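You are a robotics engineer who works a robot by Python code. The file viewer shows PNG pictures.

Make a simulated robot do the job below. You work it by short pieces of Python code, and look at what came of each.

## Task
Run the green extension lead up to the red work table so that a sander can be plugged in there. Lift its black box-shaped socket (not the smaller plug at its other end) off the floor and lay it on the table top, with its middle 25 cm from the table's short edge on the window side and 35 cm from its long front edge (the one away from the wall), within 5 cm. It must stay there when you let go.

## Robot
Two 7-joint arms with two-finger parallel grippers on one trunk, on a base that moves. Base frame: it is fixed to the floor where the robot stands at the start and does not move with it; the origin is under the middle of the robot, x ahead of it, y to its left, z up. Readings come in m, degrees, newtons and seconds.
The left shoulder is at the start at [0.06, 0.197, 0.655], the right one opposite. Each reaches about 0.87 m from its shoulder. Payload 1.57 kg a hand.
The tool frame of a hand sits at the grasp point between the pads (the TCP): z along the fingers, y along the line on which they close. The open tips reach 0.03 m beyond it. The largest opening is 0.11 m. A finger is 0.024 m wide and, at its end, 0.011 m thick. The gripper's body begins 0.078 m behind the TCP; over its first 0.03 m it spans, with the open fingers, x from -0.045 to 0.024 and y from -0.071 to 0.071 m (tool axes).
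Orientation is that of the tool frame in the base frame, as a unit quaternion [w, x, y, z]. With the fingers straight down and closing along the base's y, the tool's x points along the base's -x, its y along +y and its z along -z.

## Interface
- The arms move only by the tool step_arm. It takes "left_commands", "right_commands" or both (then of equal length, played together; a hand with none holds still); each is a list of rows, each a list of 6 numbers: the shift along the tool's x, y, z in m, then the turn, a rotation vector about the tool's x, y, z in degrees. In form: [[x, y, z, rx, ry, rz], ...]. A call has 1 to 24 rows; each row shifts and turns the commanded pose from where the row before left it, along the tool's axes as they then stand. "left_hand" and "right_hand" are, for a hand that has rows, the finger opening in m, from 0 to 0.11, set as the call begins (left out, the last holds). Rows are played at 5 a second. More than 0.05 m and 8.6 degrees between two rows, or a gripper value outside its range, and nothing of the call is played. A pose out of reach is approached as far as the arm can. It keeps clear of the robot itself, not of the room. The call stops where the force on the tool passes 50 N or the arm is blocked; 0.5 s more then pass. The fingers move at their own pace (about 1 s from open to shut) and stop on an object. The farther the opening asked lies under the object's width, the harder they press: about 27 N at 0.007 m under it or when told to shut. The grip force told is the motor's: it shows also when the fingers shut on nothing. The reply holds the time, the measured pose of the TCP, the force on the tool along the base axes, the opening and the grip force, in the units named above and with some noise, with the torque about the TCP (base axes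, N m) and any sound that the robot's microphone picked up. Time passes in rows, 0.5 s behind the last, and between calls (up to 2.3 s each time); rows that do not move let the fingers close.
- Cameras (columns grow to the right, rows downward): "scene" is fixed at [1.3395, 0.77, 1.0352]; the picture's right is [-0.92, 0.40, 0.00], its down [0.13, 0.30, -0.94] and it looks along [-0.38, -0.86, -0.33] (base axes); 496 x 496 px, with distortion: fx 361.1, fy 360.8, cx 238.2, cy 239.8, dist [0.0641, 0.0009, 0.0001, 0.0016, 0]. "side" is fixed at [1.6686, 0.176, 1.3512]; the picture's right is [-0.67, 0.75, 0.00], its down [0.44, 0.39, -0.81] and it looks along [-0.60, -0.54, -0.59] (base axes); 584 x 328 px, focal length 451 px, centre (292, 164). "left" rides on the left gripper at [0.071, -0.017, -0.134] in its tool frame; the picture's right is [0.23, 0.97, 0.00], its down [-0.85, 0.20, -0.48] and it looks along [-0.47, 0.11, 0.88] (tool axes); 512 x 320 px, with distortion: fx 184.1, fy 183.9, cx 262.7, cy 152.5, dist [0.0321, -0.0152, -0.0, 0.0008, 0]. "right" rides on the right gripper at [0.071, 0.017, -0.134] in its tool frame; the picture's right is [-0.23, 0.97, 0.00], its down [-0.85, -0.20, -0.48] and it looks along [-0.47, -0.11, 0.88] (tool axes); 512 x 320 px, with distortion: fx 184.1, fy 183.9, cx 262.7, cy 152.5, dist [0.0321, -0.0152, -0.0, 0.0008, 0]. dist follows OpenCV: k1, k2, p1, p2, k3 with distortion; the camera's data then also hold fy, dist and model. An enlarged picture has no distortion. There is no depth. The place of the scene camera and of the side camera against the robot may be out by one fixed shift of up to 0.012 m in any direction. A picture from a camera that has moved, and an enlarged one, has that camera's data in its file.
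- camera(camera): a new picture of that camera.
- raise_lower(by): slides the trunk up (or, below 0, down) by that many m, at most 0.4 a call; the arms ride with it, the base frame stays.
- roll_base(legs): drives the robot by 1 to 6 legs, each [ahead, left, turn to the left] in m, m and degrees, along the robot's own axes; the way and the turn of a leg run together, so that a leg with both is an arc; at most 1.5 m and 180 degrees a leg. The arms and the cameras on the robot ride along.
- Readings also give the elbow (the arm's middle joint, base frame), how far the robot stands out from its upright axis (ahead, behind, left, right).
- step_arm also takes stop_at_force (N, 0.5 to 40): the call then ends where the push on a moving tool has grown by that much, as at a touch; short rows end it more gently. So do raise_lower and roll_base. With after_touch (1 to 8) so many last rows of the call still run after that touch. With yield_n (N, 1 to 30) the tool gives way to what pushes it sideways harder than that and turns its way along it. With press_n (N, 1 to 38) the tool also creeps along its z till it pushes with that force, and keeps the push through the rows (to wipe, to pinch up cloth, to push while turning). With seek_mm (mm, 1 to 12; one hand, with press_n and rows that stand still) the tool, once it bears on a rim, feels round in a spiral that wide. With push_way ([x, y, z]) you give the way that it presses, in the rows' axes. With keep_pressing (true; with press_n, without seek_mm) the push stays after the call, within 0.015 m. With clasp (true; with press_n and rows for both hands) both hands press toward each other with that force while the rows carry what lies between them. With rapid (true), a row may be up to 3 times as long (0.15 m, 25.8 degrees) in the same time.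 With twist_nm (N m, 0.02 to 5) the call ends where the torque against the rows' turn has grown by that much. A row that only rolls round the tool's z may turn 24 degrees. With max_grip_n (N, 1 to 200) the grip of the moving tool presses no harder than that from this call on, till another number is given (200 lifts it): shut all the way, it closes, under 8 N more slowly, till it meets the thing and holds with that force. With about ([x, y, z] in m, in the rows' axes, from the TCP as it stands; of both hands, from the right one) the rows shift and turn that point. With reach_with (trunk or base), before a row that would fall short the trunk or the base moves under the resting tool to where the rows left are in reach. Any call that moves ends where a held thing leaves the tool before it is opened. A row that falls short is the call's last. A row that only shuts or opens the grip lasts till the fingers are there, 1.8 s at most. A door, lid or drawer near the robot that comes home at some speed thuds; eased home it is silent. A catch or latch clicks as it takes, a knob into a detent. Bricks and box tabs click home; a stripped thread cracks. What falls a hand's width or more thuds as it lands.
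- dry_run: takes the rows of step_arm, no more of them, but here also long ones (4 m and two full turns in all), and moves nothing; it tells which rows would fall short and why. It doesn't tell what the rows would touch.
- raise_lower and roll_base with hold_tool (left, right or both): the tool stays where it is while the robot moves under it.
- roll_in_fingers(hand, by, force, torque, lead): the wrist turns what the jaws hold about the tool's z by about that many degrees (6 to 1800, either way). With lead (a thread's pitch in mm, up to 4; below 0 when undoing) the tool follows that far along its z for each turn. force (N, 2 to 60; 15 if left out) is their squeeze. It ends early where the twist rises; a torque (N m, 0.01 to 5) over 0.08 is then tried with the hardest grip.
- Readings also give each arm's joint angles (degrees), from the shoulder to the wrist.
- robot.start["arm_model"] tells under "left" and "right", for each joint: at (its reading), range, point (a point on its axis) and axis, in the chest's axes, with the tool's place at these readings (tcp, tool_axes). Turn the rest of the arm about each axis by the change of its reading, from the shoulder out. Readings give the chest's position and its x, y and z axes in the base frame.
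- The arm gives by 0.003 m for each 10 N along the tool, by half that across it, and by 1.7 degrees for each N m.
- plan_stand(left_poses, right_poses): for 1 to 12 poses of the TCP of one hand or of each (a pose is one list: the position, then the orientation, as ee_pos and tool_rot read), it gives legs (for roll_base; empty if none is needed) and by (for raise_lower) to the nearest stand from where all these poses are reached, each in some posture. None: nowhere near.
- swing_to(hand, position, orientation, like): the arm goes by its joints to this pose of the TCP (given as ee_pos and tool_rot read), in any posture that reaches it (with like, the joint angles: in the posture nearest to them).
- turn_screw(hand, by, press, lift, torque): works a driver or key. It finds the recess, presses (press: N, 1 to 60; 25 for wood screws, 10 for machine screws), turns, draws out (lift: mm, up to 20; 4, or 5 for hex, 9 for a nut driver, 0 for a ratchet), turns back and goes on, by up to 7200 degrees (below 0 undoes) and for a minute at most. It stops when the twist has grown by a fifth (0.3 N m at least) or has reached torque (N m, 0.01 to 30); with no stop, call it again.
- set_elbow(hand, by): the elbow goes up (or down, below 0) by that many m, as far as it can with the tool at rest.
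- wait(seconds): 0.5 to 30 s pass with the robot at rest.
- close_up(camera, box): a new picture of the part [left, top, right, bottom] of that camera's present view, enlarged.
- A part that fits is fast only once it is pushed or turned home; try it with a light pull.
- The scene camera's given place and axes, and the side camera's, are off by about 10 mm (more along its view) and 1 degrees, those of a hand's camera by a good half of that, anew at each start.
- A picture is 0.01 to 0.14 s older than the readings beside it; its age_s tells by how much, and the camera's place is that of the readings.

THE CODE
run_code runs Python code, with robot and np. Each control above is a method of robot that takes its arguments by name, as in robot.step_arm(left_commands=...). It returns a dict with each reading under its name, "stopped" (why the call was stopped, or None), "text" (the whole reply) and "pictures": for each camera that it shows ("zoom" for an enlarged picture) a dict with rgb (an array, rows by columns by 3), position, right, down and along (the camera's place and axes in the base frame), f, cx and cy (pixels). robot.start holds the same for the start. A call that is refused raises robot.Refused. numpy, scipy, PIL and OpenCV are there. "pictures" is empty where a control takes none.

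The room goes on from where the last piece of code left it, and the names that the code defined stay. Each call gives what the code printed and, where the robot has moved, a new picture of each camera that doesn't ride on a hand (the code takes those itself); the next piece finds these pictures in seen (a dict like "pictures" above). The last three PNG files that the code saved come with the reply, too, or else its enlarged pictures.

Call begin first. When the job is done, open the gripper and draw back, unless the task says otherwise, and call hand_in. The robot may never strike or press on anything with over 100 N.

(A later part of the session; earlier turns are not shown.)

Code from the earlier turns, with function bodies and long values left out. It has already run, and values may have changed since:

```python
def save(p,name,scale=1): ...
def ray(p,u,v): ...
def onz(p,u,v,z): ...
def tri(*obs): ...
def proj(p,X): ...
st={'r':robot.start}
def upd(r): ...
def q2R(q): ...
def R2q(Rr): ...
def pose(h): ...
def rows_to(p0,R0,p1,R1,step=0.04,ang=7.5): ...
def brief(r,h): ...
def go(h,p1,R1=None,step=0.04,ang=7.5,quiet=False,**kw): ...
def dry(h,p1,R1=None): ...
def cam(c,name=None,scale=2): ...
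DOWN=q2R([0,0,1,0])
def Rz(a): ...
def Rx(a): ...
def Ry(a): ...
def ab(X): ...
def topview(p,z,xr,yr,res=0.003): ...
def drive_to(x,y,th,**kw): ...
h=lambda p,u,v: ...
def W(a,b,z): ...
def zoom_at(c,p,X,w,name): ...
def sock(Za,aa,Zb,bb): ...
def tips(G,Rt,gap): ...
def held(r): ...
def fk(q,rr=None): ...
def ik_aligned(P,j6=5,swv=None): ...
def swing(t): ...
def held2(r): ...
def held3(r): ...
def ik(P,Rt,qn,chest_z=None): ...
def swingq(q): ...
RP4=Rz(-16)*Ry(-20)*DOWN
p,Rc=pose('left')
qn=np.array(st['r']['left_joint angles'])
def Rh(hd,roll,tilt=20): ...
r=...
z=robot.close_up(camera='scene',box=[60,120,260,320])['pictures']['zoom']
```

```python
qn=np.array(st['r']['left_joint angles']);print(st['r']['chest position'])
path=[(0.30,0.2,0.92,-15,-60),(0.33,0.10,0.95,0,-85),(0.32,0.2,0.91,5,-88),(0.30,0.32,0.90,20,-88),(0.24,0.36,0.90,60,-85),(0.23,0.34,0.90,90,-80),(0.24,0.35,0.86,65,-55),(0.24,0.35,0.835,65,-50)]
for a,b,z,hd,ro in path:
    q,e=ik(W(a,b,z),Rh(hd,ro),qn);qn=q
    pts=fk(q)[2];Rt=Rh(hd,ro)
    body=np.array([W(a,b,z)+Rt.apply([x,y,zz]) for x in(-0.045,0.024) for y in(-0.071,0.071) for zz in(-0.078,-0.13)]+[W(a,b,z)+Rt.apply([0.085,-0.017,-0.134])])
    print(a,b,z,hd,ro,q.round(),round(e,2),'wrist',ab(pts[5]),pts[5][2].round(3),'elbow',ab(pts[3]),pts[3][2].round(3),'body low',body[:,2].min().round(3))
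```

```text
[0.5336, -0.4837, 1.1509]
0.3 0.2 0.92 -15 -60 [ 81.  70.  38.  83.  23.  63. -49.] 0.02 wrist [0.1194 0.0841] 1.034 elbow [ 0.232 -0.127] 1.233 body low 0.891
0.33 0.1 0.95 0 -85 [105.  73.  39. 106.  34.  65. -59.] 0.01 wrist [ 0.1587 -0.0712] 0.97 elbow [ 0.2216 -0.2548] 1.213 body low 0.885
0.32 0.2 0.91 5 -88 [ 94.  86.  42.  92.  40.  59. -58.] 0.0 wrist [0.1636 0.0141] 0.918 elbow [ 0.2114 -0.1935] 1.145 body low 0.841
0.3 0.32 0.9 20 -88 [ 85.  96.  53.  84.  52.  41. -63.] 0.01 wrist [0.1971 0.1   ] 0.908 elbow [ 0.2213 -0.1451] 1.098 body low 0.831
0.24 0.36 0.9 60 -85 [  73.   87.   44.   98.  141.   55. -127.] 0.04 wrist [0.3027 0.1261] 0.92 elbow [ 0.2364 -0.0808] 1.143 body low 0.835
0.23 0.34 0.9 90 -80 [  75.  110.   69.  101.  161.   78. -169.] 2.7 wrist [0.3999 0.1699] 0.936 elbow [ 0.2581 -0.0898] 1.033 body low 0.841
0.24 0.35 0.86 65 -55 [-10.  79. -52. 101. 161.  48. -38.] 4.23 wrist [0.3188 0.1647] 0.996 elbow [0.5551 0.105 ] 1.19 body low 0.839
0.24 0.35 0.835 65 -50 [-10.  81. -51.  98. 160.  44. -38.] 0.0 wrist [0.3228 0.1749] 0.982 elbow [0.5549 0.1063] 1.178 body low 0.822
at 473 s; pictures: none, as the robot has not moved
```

```python
def trygo(a,b,z,hd,ro,tilt=20,step=0.01,ang=3):
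    p0,R0=pose('left');rows=rows_to(p0,R0,W(a,b,z),Rh(hd,ro,tilt),0.05,8)
    t=robot.dry_run(left_commands=rows)['text']
    if 'every row' not in t: print(t);return False
    r=go('left',W(a,b,z),Rh(hd,ro,tilt),step=step,ang=ang);return not r['stopped']
ok=trygo(0.30,0.2,0.92,-15,-60) and trygo(0.335,0.09,0.95,0,-85)
z=robot.close_up(camera='scene',box=[60,100,280,320])['pictures']['zoom'];save(z,'z0.png',2)
ok=ok and trygo(0.325,0.2,0.91,5,-88) and trygo(0.31,0.31,0.90,15,-88)
Lj=cam('left','l.png')
z=robot.close_up(camera='scene',box=[60,100,280,320])['pictures']['zoom'];save(z,'z2.png',2)
```

```text
t 475.6 stopped None | left [1.1335, -0.2972, 0.9186] [0.086, 0.028, 0.855, -0.51] F [0.0, 0.3, -0.5] gap 0.021 grip 26.9 J [82.7, 72.0, 41.6, 82.8, 18.2, 62.5, -46.6] elbow [0.8598, -0.0935, 1.2236]
t 478.3 stopped None | left [1.0193, -0.2864, 0.9506] [0.131, -0.119, 0.726, -0.664] F [0.8, 0.5, -0.3] gap 0.0211 grip 26.3 J [109.5, 75.8, 42.4, 108.3, 28.7, 62.1, -56.4] elbow [0.7303, -0.03, 1.206]
t 482.3 stopped None | left [1.1217, -0.3217, 0.9099] [0.15, -0.155, 0.704, -0.677] F [-1.1, 0.4, -1.3] gap 0.0211 grip 26.9 J [96.4, 88.8, 45.8, 93.1, 34.5, 56.1, -54.6] elbow [0.8011, -0.049, 1.1382]
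t 485.2 stopped None | left [1.2295, -0.3514, 0.9] [0.215, -0.21, 0.687, -0.662] F [-0.4, 0.2, -0.9] gap 0.0211 grip 26.8 J [86.0, 97.1, 53.7, 81.8, 42.0, 44.6, -56.4] elbow [0.8481, -0.0824, 1.0963]
at 486 s; pictures: scene, side, z0.png, l.png, z2.png
```

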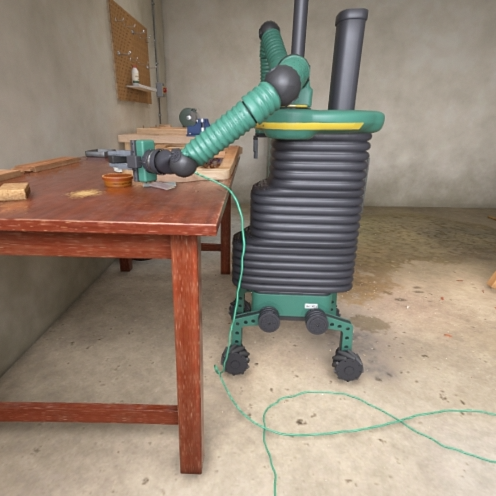

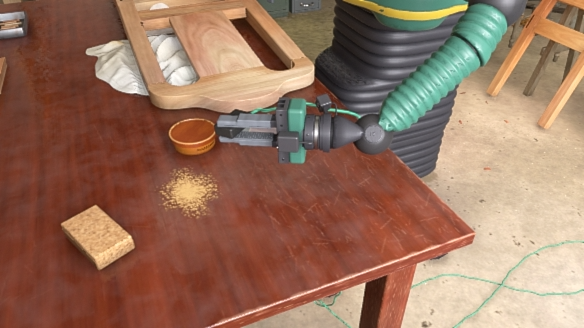

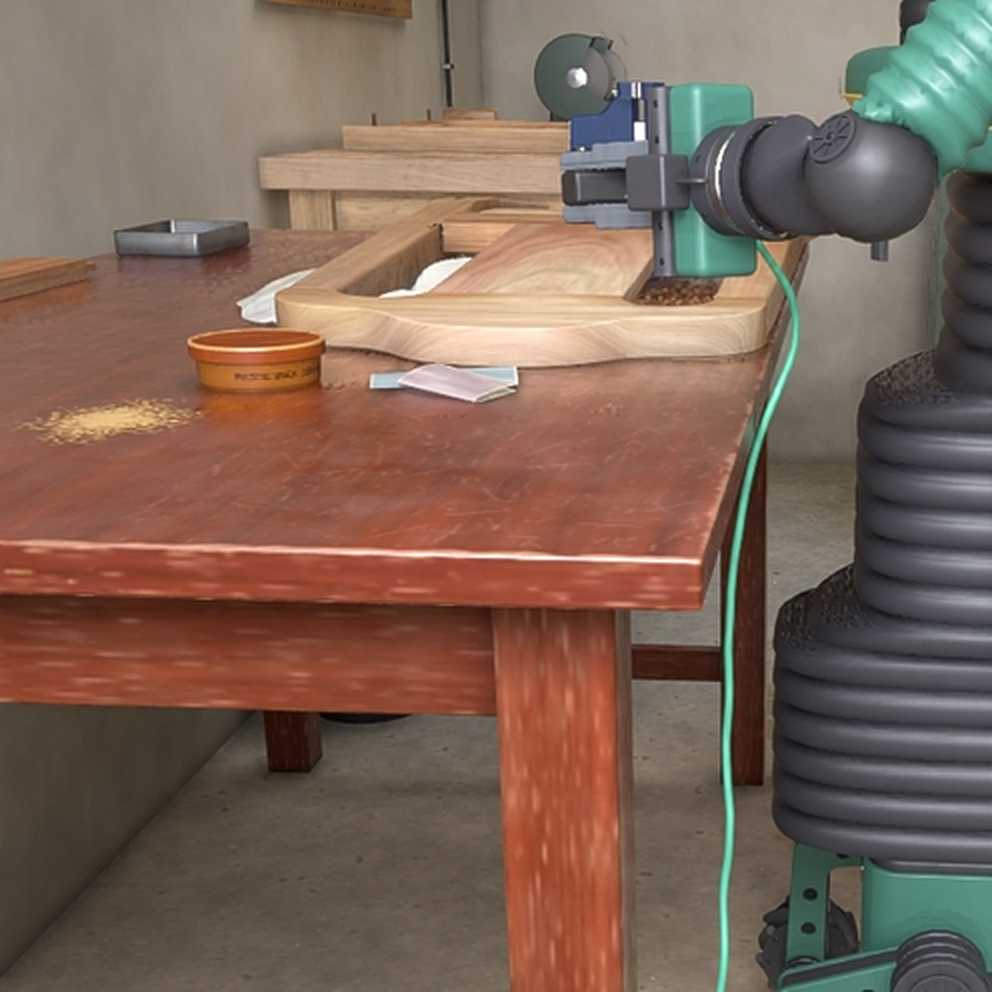

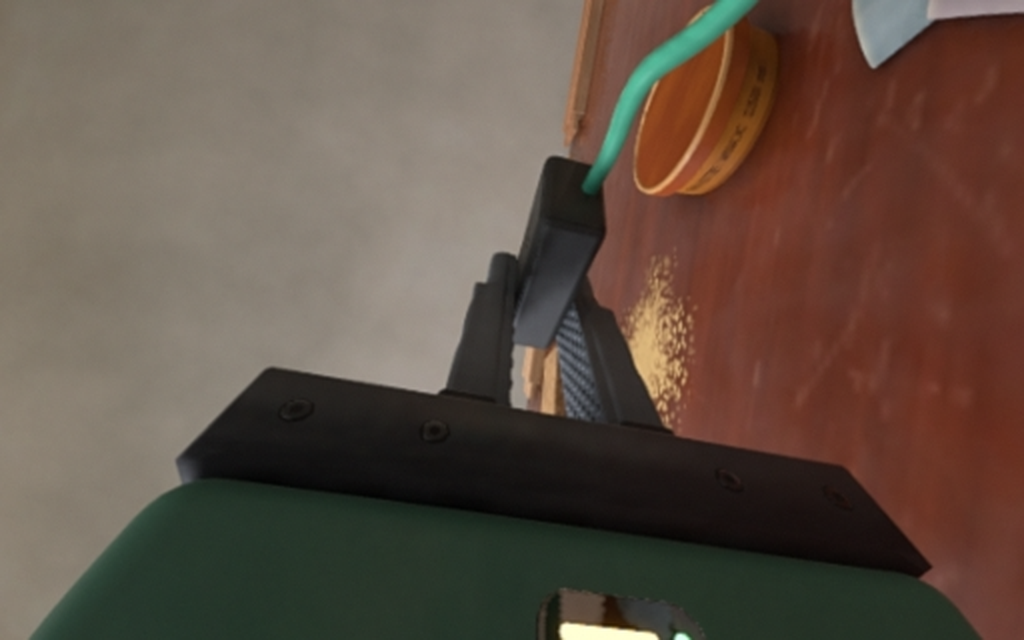

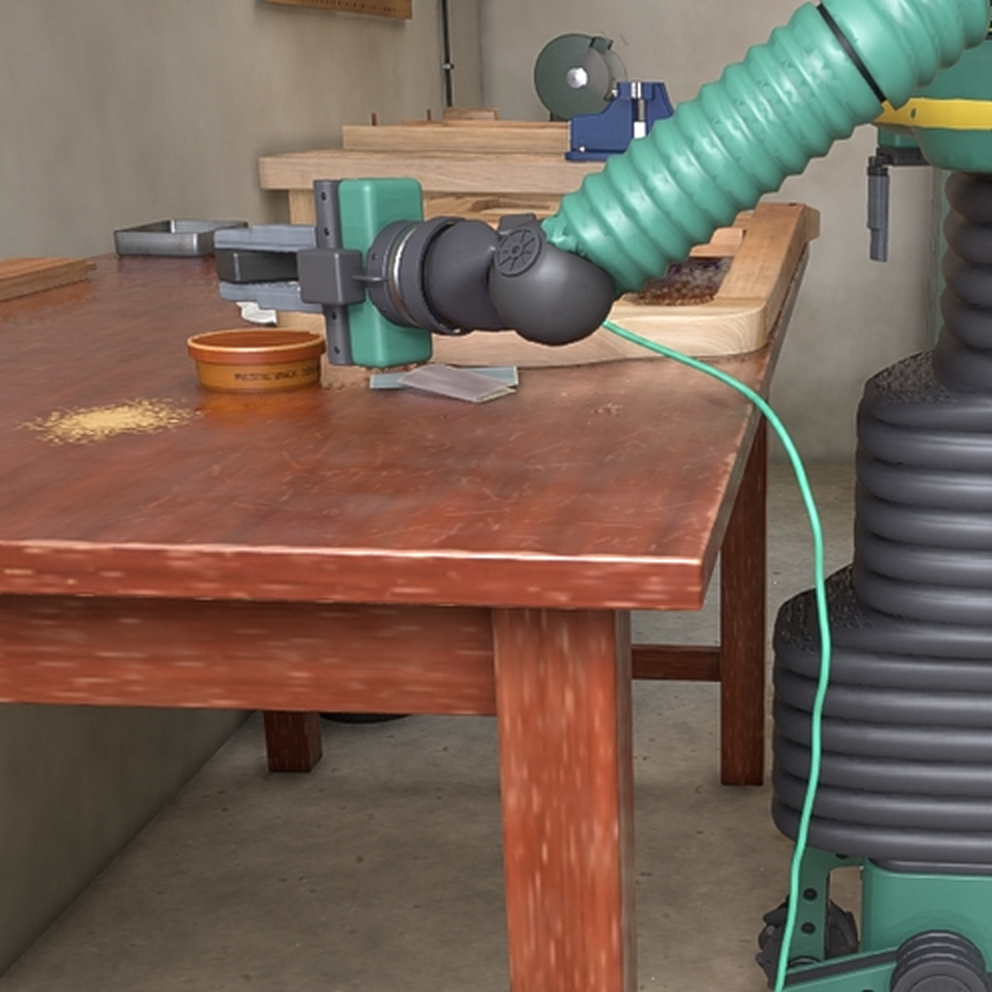

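```python
ok=trygo(0.25,0.345,0.90,50,-80)
ok=ok and trygo(0.235,0.34,0.895,75,-68)
z=robot.close_up(camera='side',box=[170,70,450,227])['pictures']['zoom'];save(z,'z0.png',2)
Lj=cam('left','l.png')
z=robot.close_up(camera='scene',box=[60,100,280,320])['pictures']['zoom'];save(z,'z2.png',2)
```

```text
t 489.6 stopped None | left [1.2844, -0.3161, 0.9006] [0.388, -0.42, 0.636, -0.518] F [-1.2, -0.4, -0.6] gap 0.0212 grip 26.6 J [100.2, 131.2, 85.1, 100.3, 19.2, -14.2, -63.6] elbow [0.7695, -0.1175, 0.9471]
t 492.5 stopped None | left [1.2881, -0.298, 0.896] [0.449, -0.572, 0.59, -0.351] F [-1.1, -0.5, -0.5] gap 0.0212 grip 26.8 J [88.9, 137.6, 93.4, 107.1, -6.8, -54.6, -44.6] elbow [0.8005, -0.1619, 0.9276]
at 493 s; pictures: scene, side, z0.png, l.png, z2.png
```

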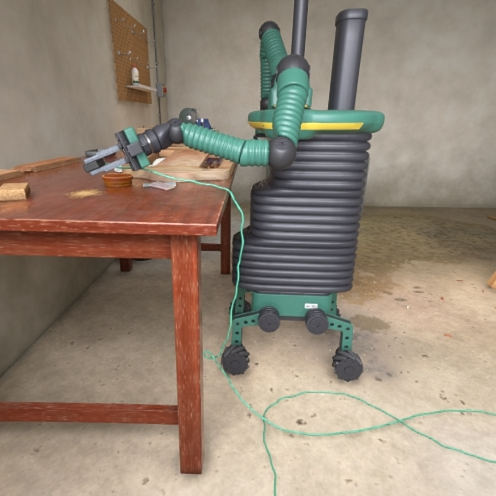

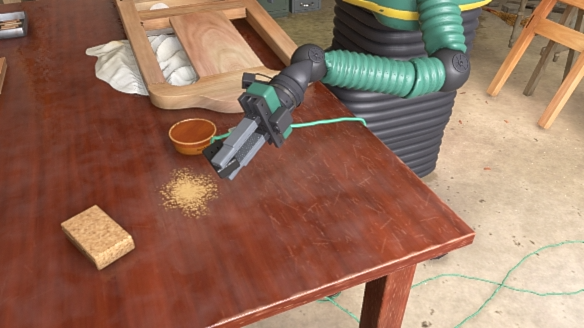

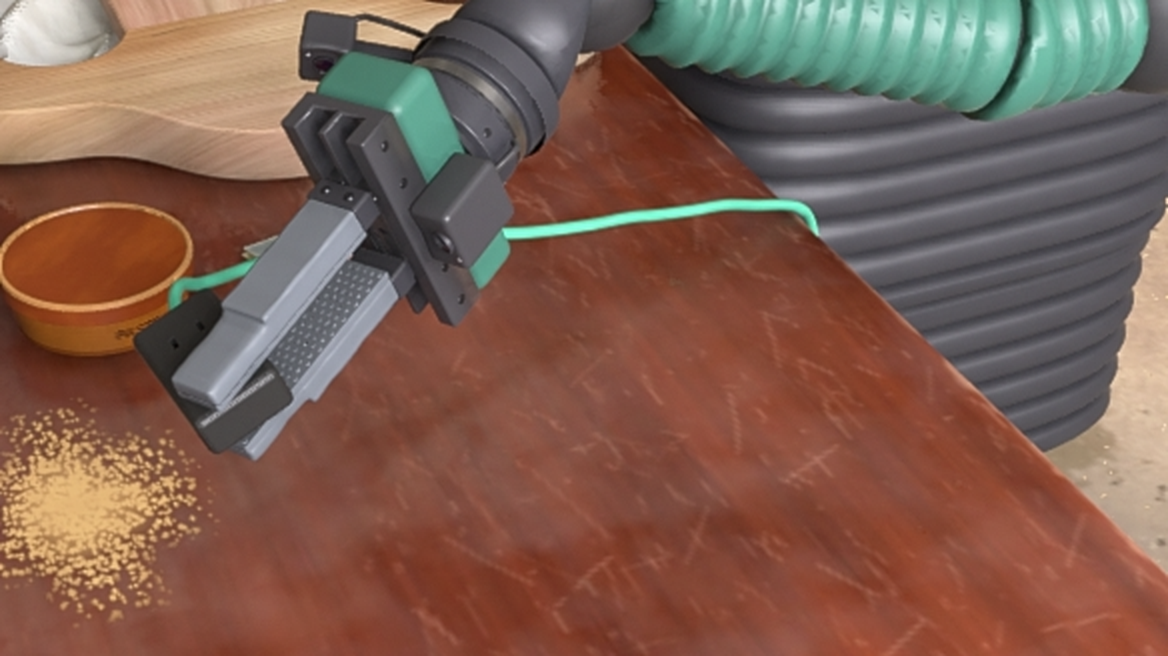

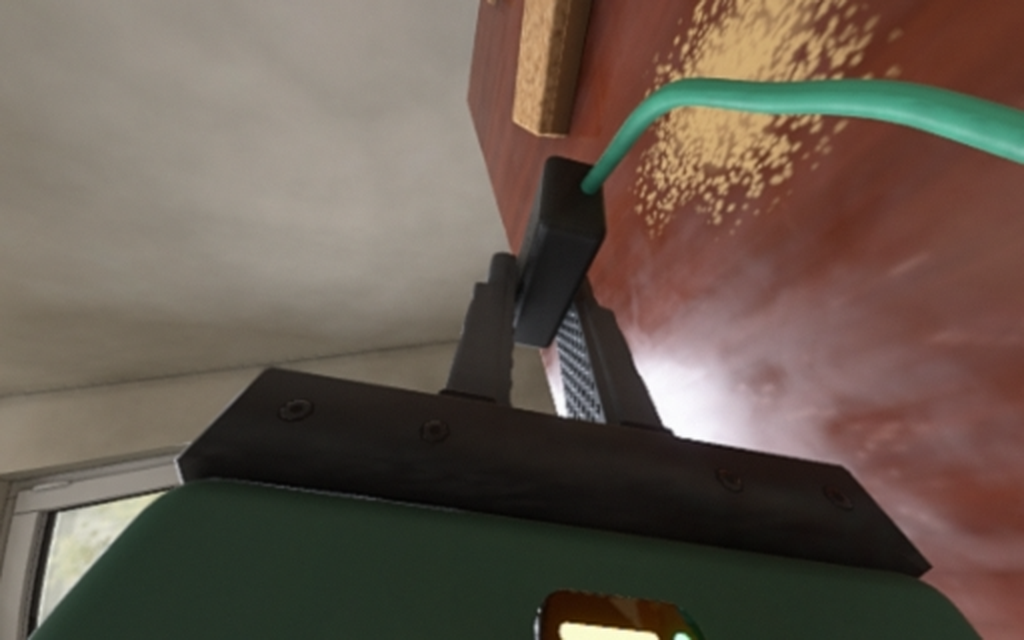

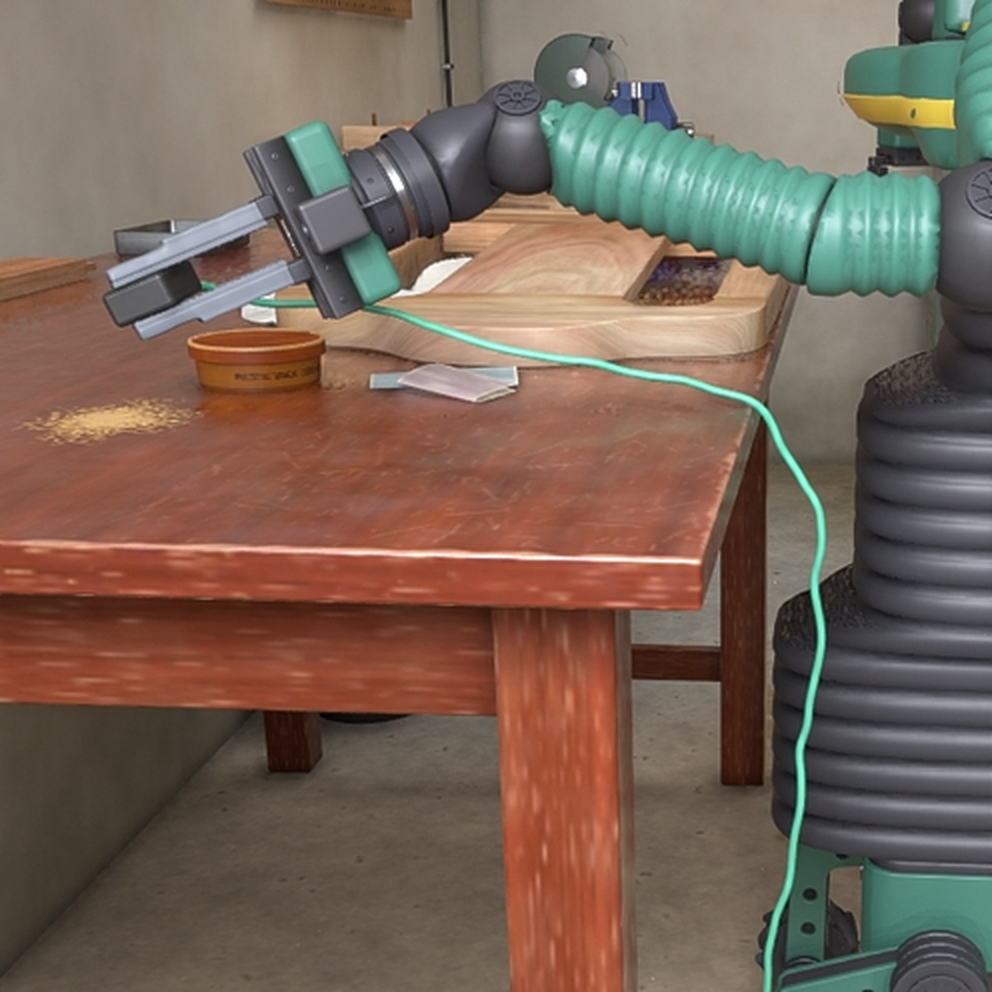

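```python
r=go('left',W(0.235,0.35,0.91),Rh(68,-58),step=0.008,ang=3)
r=upd(robot.raise_lower(by=0.07,hold_tool='left'));brief(r,'left')
r=upd(robot.set_elbow(hand='left',by=0.2));brief(r,'left')
ok=held3(r) and trygo(0.237,0.375,0.87,60,-42,step=0.006)
z=robot.close_up(camera='side',box=[170,70,450,227])['pictures']['zoom'];save(z,'z0.png',2)
Lj=cam('left','l.png')
z=robot.close_up(camera='scene',box=[60,100,280,320])['pictures']['zoom'];save(z,'z2.png',2)
```

```text
t 494.0 stopped None | left [1.2967, -0.3026, 0.9092] [0.392, -0.555, 0.665, -0.31] F [-1.0, 0.4, -0.8] gap 0.0212 grip 26.5 J [85.1, 125.6, 95.9, 105.6, 14.1, -59.4, -52.9] elbow [0.8326, -0.1314, 0.9776]
t 495.7 stopped None | left [1.2957, -0.3031, 0.9078] [0.394, -0.553, 0.665, -0.31] F [-0.4, -0.7, -0.8] gap 0.0212 grip 26.9 J [86.5, 131.9, 91.1, 99.3, 6.3, -51.3, -51.8] elbow [0.8148, -0.1494, 1.0156]
t 497.4 stopped None | left [1.2969, -0.302, 0.909] [0.393, -0.553, 0.666, -0.31] F [0.2, 1.2, -1.6] gap 0.0212 grip 26.5 J [71.8, 87.5, 53.4, 99.1, 4.7, -46.1, 11.5] elbow [0.91, -0.1297, 1.22]
t 499.4 stopped None | left [1.3185, -0.3153, 0.8688] [0.317, -0.513, 0.766, -0.225] F [-0.5, -0.1, -0.7] gap 0.0212 grip 26.8 J [57.3, 79.7, 41.5, 84.9, 30.9, -27.1, -3.3] elbow [0.9482, -0.1889, 1.2553]
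at 499 s; pictures: scene, side, z0.png, l.png, z2.png
```

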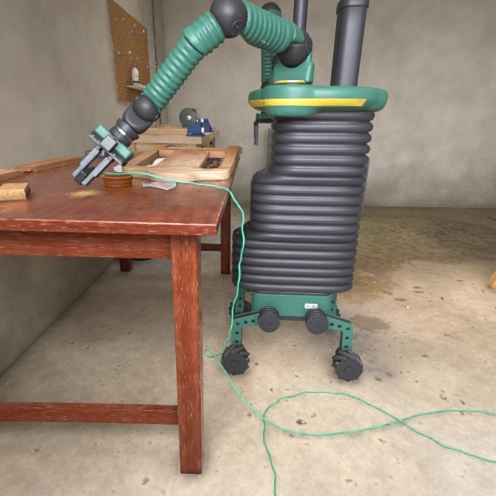

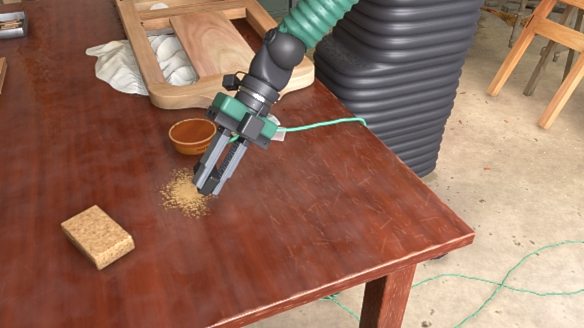

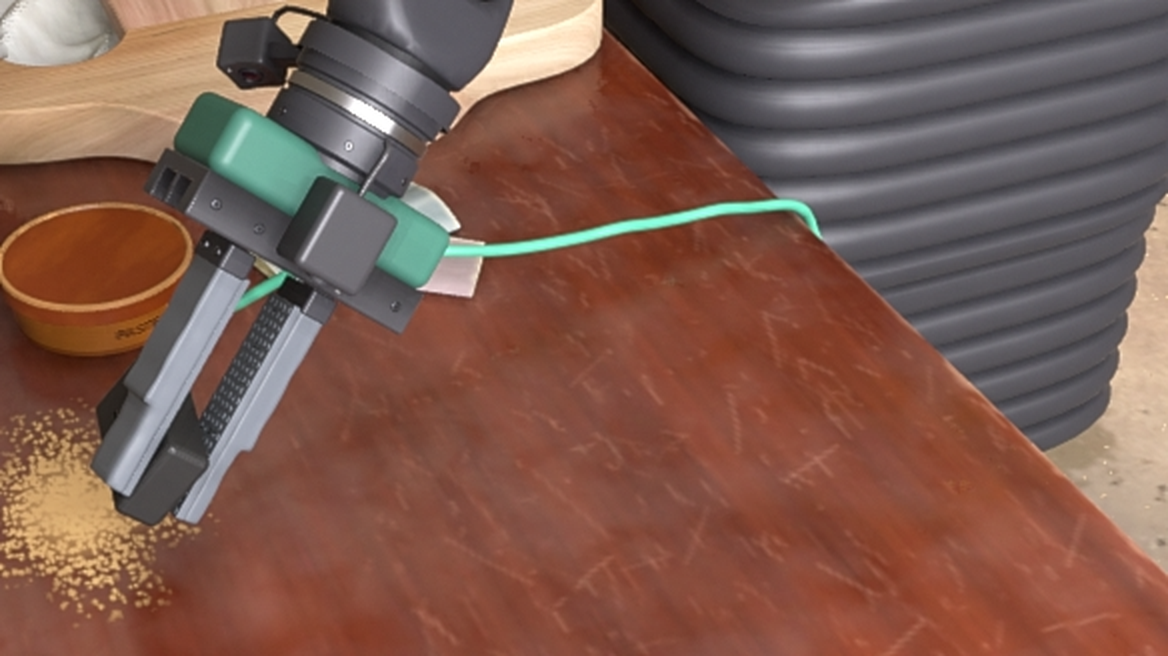

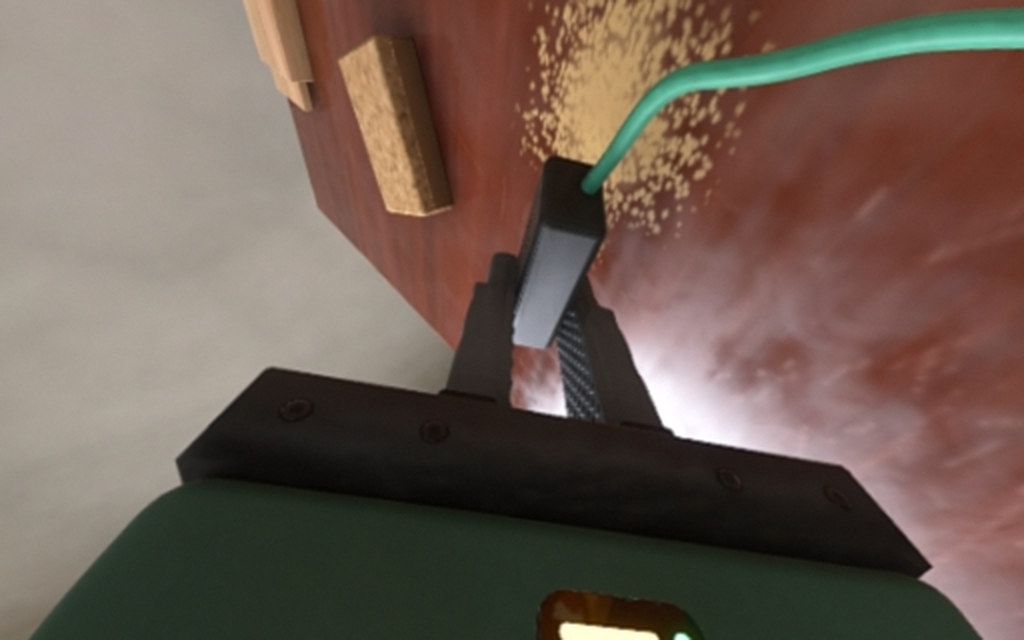

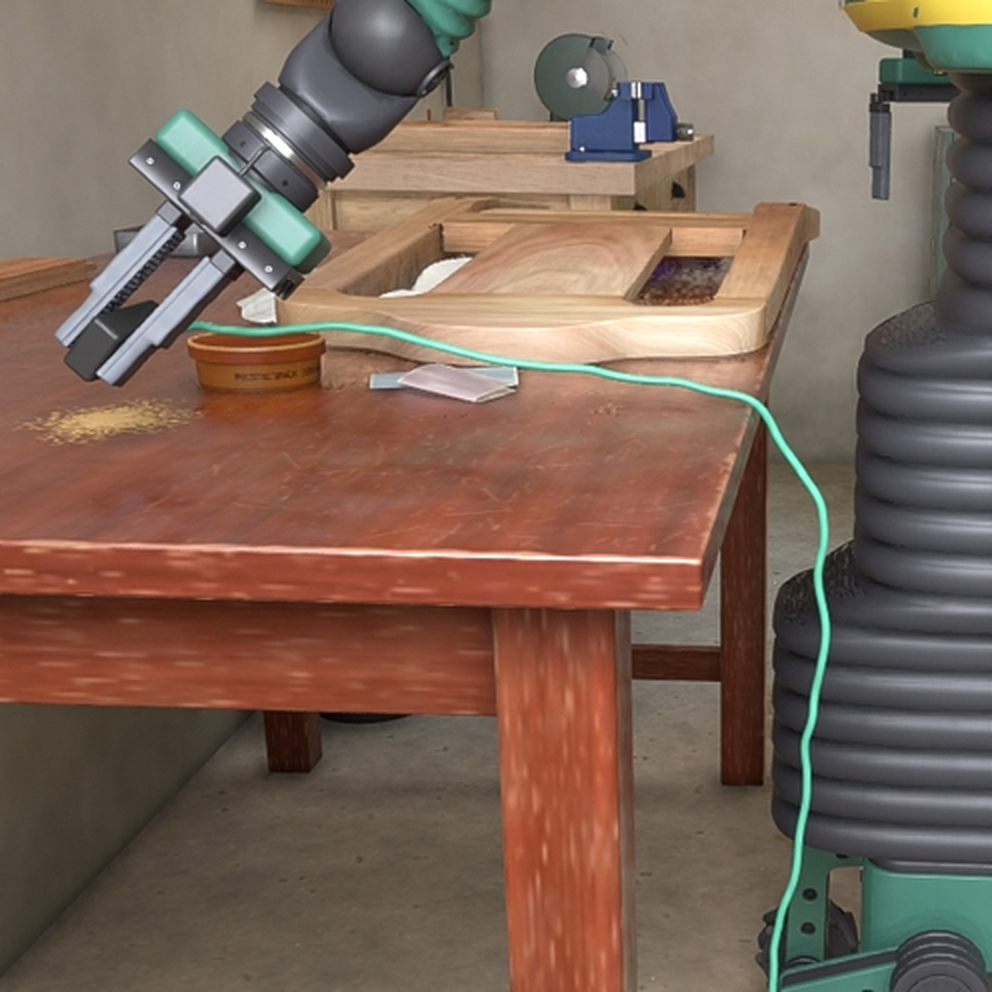

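```python
RQ=Rh(52,-44)
r=go('left',W(0.237,0.352,0.848),RQ,step=0.004,ang=2)
r=go('left',W(0.237,0.352,0.836),RQ,step=0.0015,stop_at_force=3)
r=upd(robot.wait(seconds=0.6));brief(r,'left');print(ab(r['left_ee_pos']))
Lj=cam('left','l.png')
z=robot.close_up(camera='scene',box=[60,140,160,240])['pictures']['zoom'];save(z,'z.png',2)
z=robot.close_up(camera='scene',box=[60,100,280,320])['pictures']['zoom'];save(z,'z2.png',2)
```

```text
t 501.5 stopped None | left [1.2969, -0.3052, 0.8476] [0.307, -0.458, 0.792, -0.262] F [0.3, 0.3, 0.0] gap 0.0212 grip 26.6 J [66.1, 85.1, 44.9, 87.3, 15.0, -22.3, -3.4] elbow [0.925, -0.1516, 1.2266]
t 503.3 stopped None | left [1.2982, -0.3033, 0.8379] [0.307, -0.459, 0.792, -0.261] F [-1.5, -0.2, -0.8] gap 0.0212 grip 27.0 J [66.0, 86.9, 44.9, 85.8, 13.7, -22.2, -3.3] elbow [0.9243, -0.1516, 1.2186]
t 503.9 stopped None | left [1.2983, -0.3032, 0.8379] [0.308, -0.459, 0.791, -0.261] F [0.2, -0.5, 2.3] gap 0.0212 grip 26.7 J [66.1, 87.0, 45.0, 85.7, 13.6, -22.2, -3.3] elbow [0.9259, -0.152, 1.2172]
[0.2349 0.3519]
at 504 s; pictures: scene, side, l.png, z.png, z2.png
```

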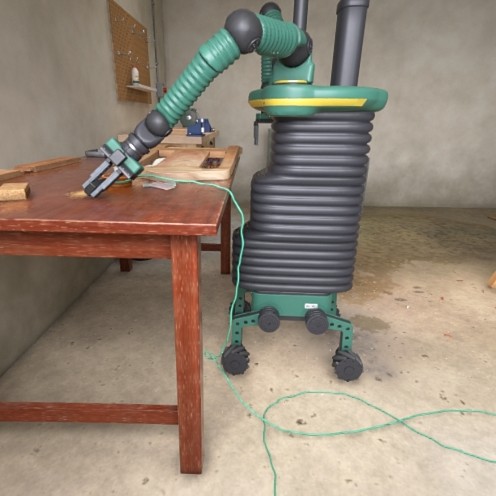

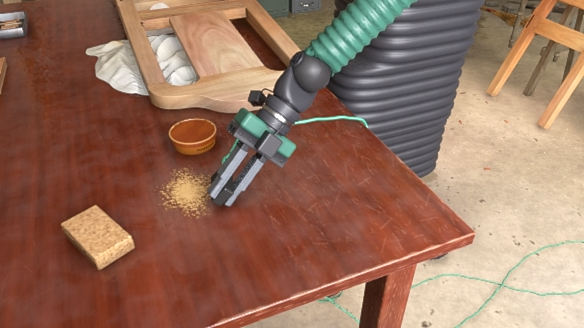

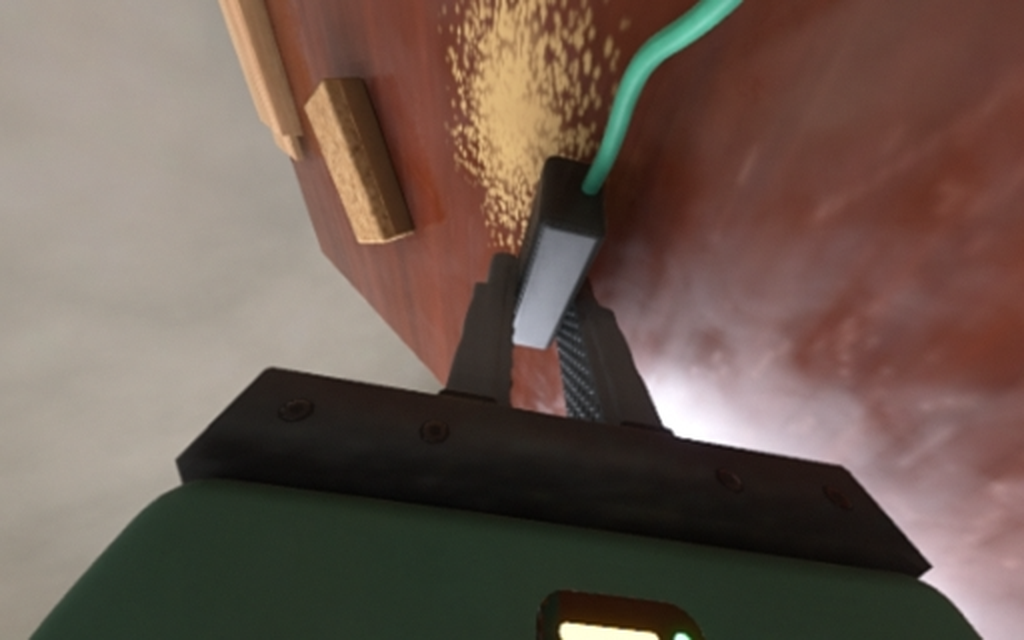

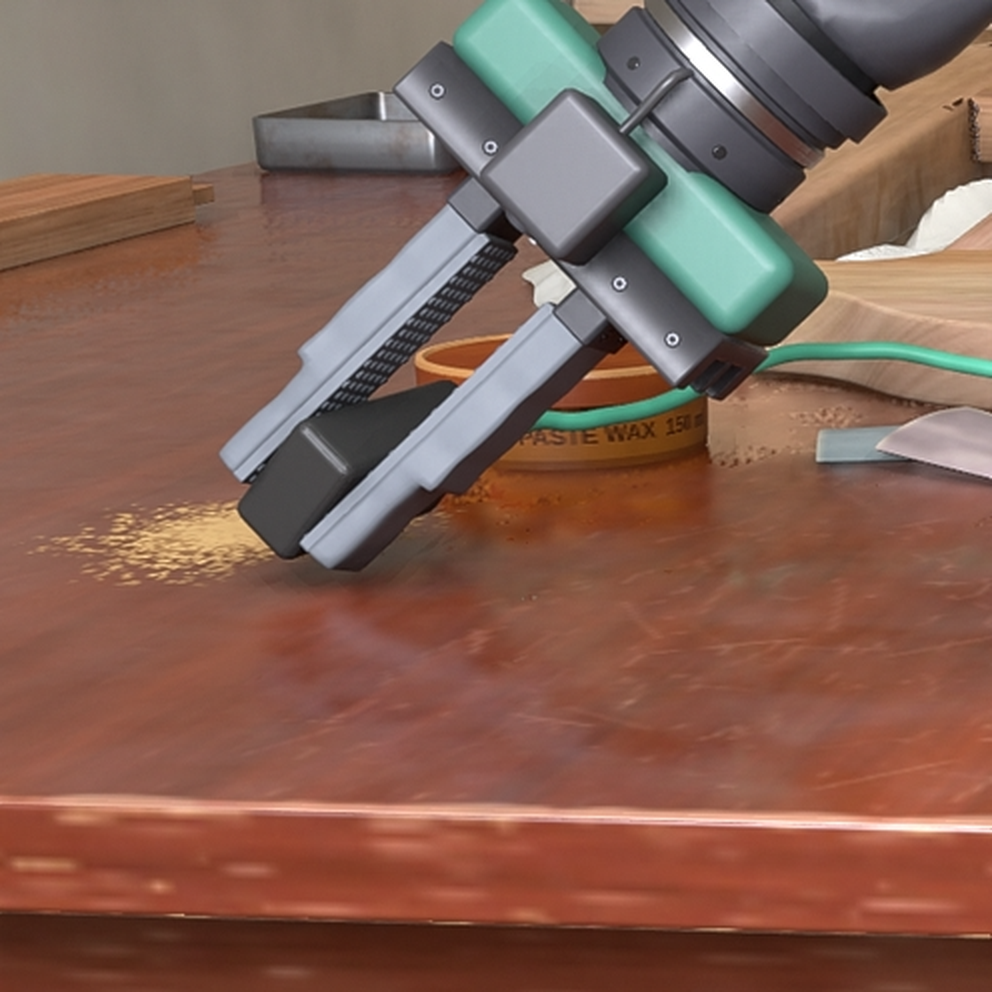

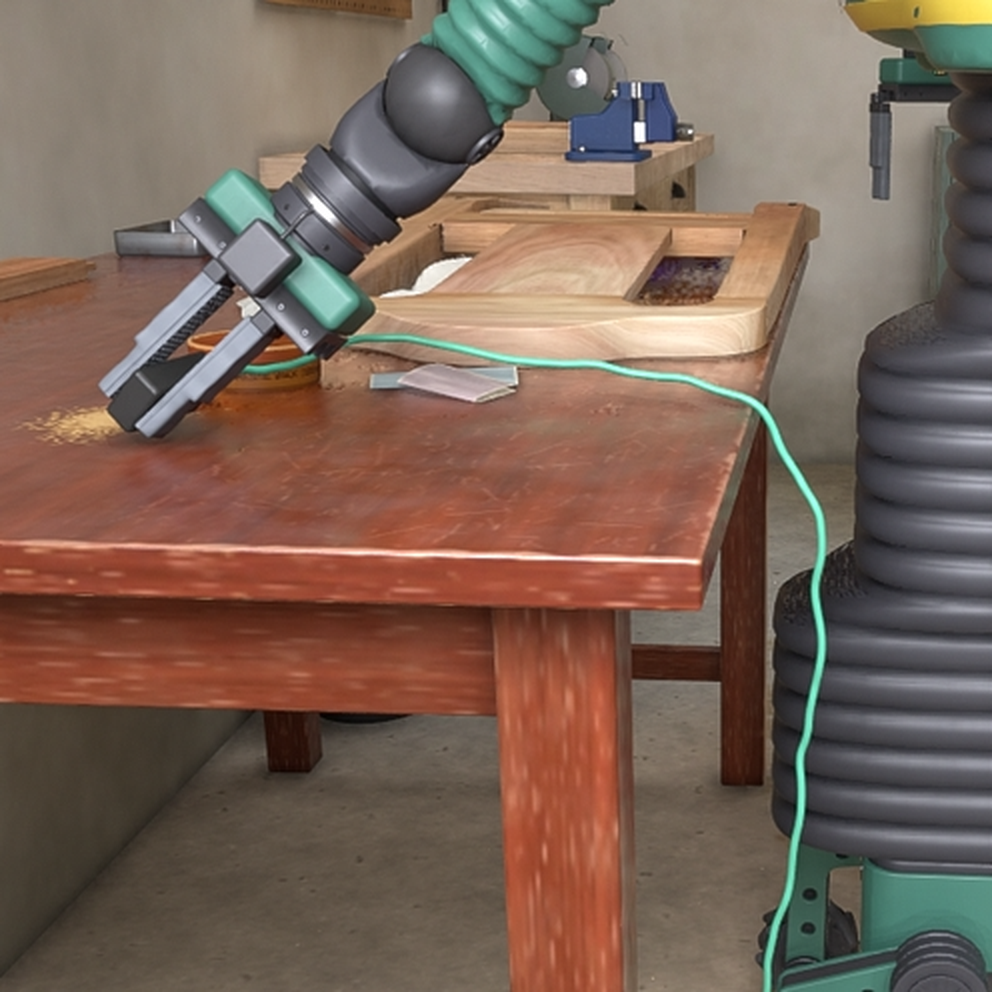

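```python
p,Rc=pose('left')
r=go('left',p+[0,0,0.0035],Rc,step=0.002)
r=upd(robot.step_arm(left_commands=[[0]*6]*5,left_hand=0.027));brief(r,'left')
Lj=cam('left','l.png')
z=robot.close_up(camera='scene',box=[60,140,160,240])['pictures']['zoom'];save(z,'z.png',2)
```

```text
t 504.8 stopped None | left [1.2971, -0.3048, 0.8401] [0.307, -0.458, 0.792, -0.261] F [0.5, -0.2, 0.0] gap 0.0212 grip 26.7 J [66.0, 86.4, 44.9, 86.2, 14.1, -22.2, -3.3] elbow [0.9298, -0.1486, 1.2218]
t 506.3 stopped None | left [1.2971, -0.3046, 0.8419] [0.305, -0.458, 0.793, -0.259] F [-0.4, -0.8, 0.0] gap 0.0263 grip 1.3 J [65.6, 85.9, 44.4, 86.0, 14.8, -22.0, -3.3] elbow [0.9295, -0.1522, 1.221]
at 506 s; pictures: scene, side, l.png, z.png
```

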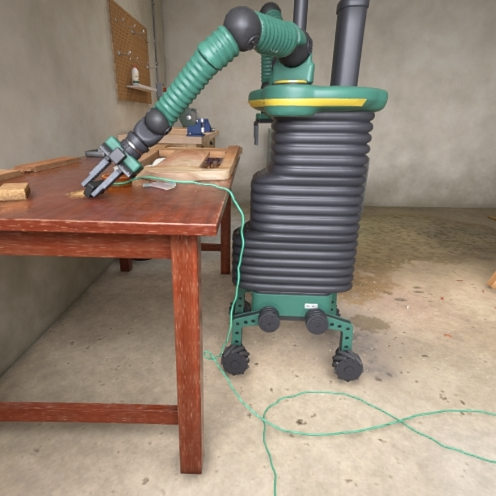

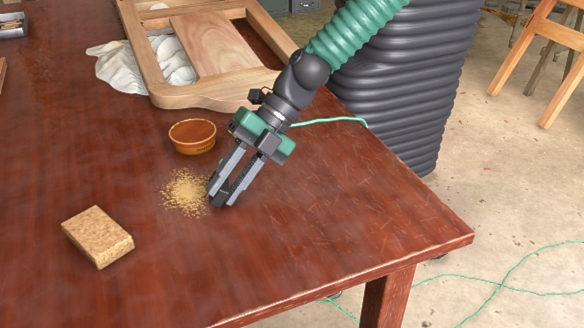

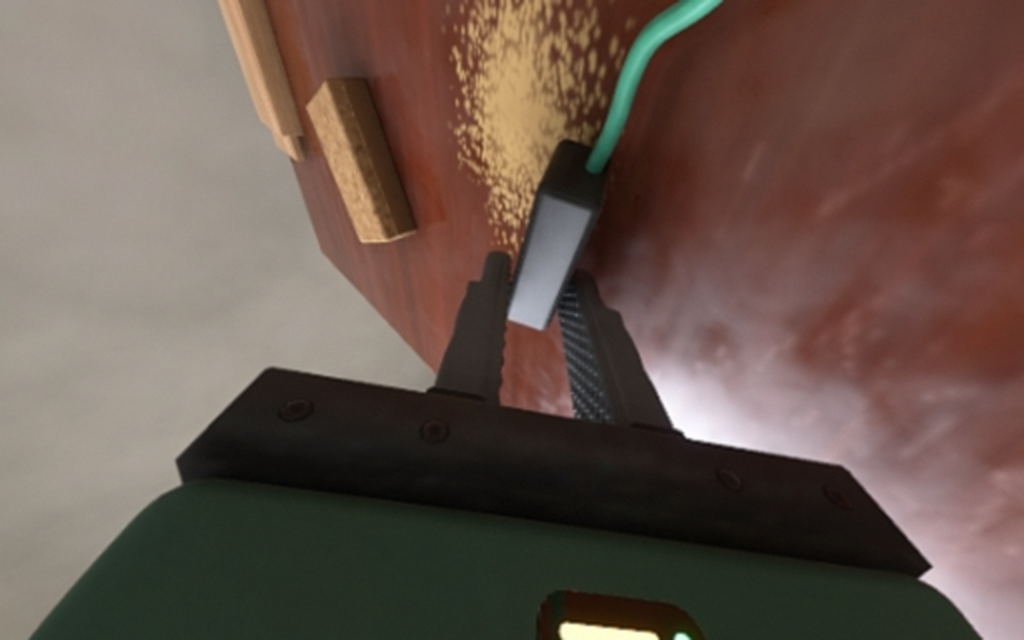

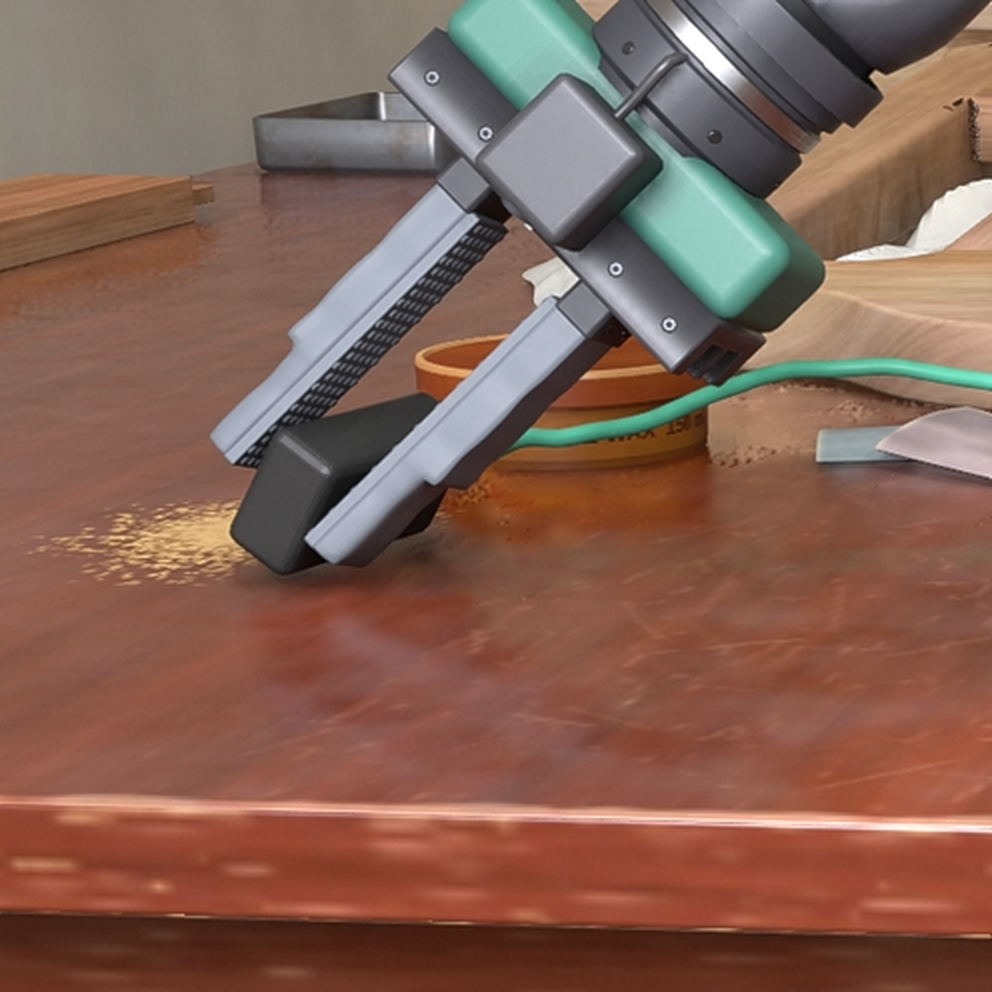

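```python
g0=0.027
for i,g in enumerate((0.034,0.042,0.052)):
    r=upd(robot.step_arm(left_commands=[[0,-(g-g0)/2,0,0,0,0]]+[[0]*6]*4,left_hand=g));brief(r,'left');g0=g
    z=robot.close_up(camera='scene',box=[60,140,160,240])['pictures']['zoom'];save(z,'z%d.png'%i,2)
```

```text
t 508.5 stopped None | left [1.2972, -0.3054, 0.8464] [0.307, -0.46, 0.791, -0.26] F [-1.1, 0.9, 3.6] gap 0.0342 grip 2.0 J [65.3, 85.5, 44.5, 86.3, 15.3, -22.3, -3.0] elbow [0.9315, -0.1532, 1.2253]
t 510.5 stopped None | left [1.3015, -0.308, 0.8467] [0.307, -0.46, 0.792, -0.259] F [-0.1, -0.1, 0.1] gap 0.0416 grip 0.4 J [64.5, 85.0, 44.1, 85.9, 16.1, -22.0, -3.1] elbow [0.9319, -0.1576, 1.2307]
t 512.3 stopped None | left [1.3046, -0.3094, 0.8507] [0.307, -0.461, 0.792, -0.258] F [-0.1, 0.1, 0.7] gap 0.0516 grip 0.0 J [63.8, 84.4, 43.9, 85.6, 17.0, -21.8, -3.0] elbow [0.9332, -0.1611, 1.2312]
at 512 s; pictures: scene, side, z0.png, z1.png, z2.png
```

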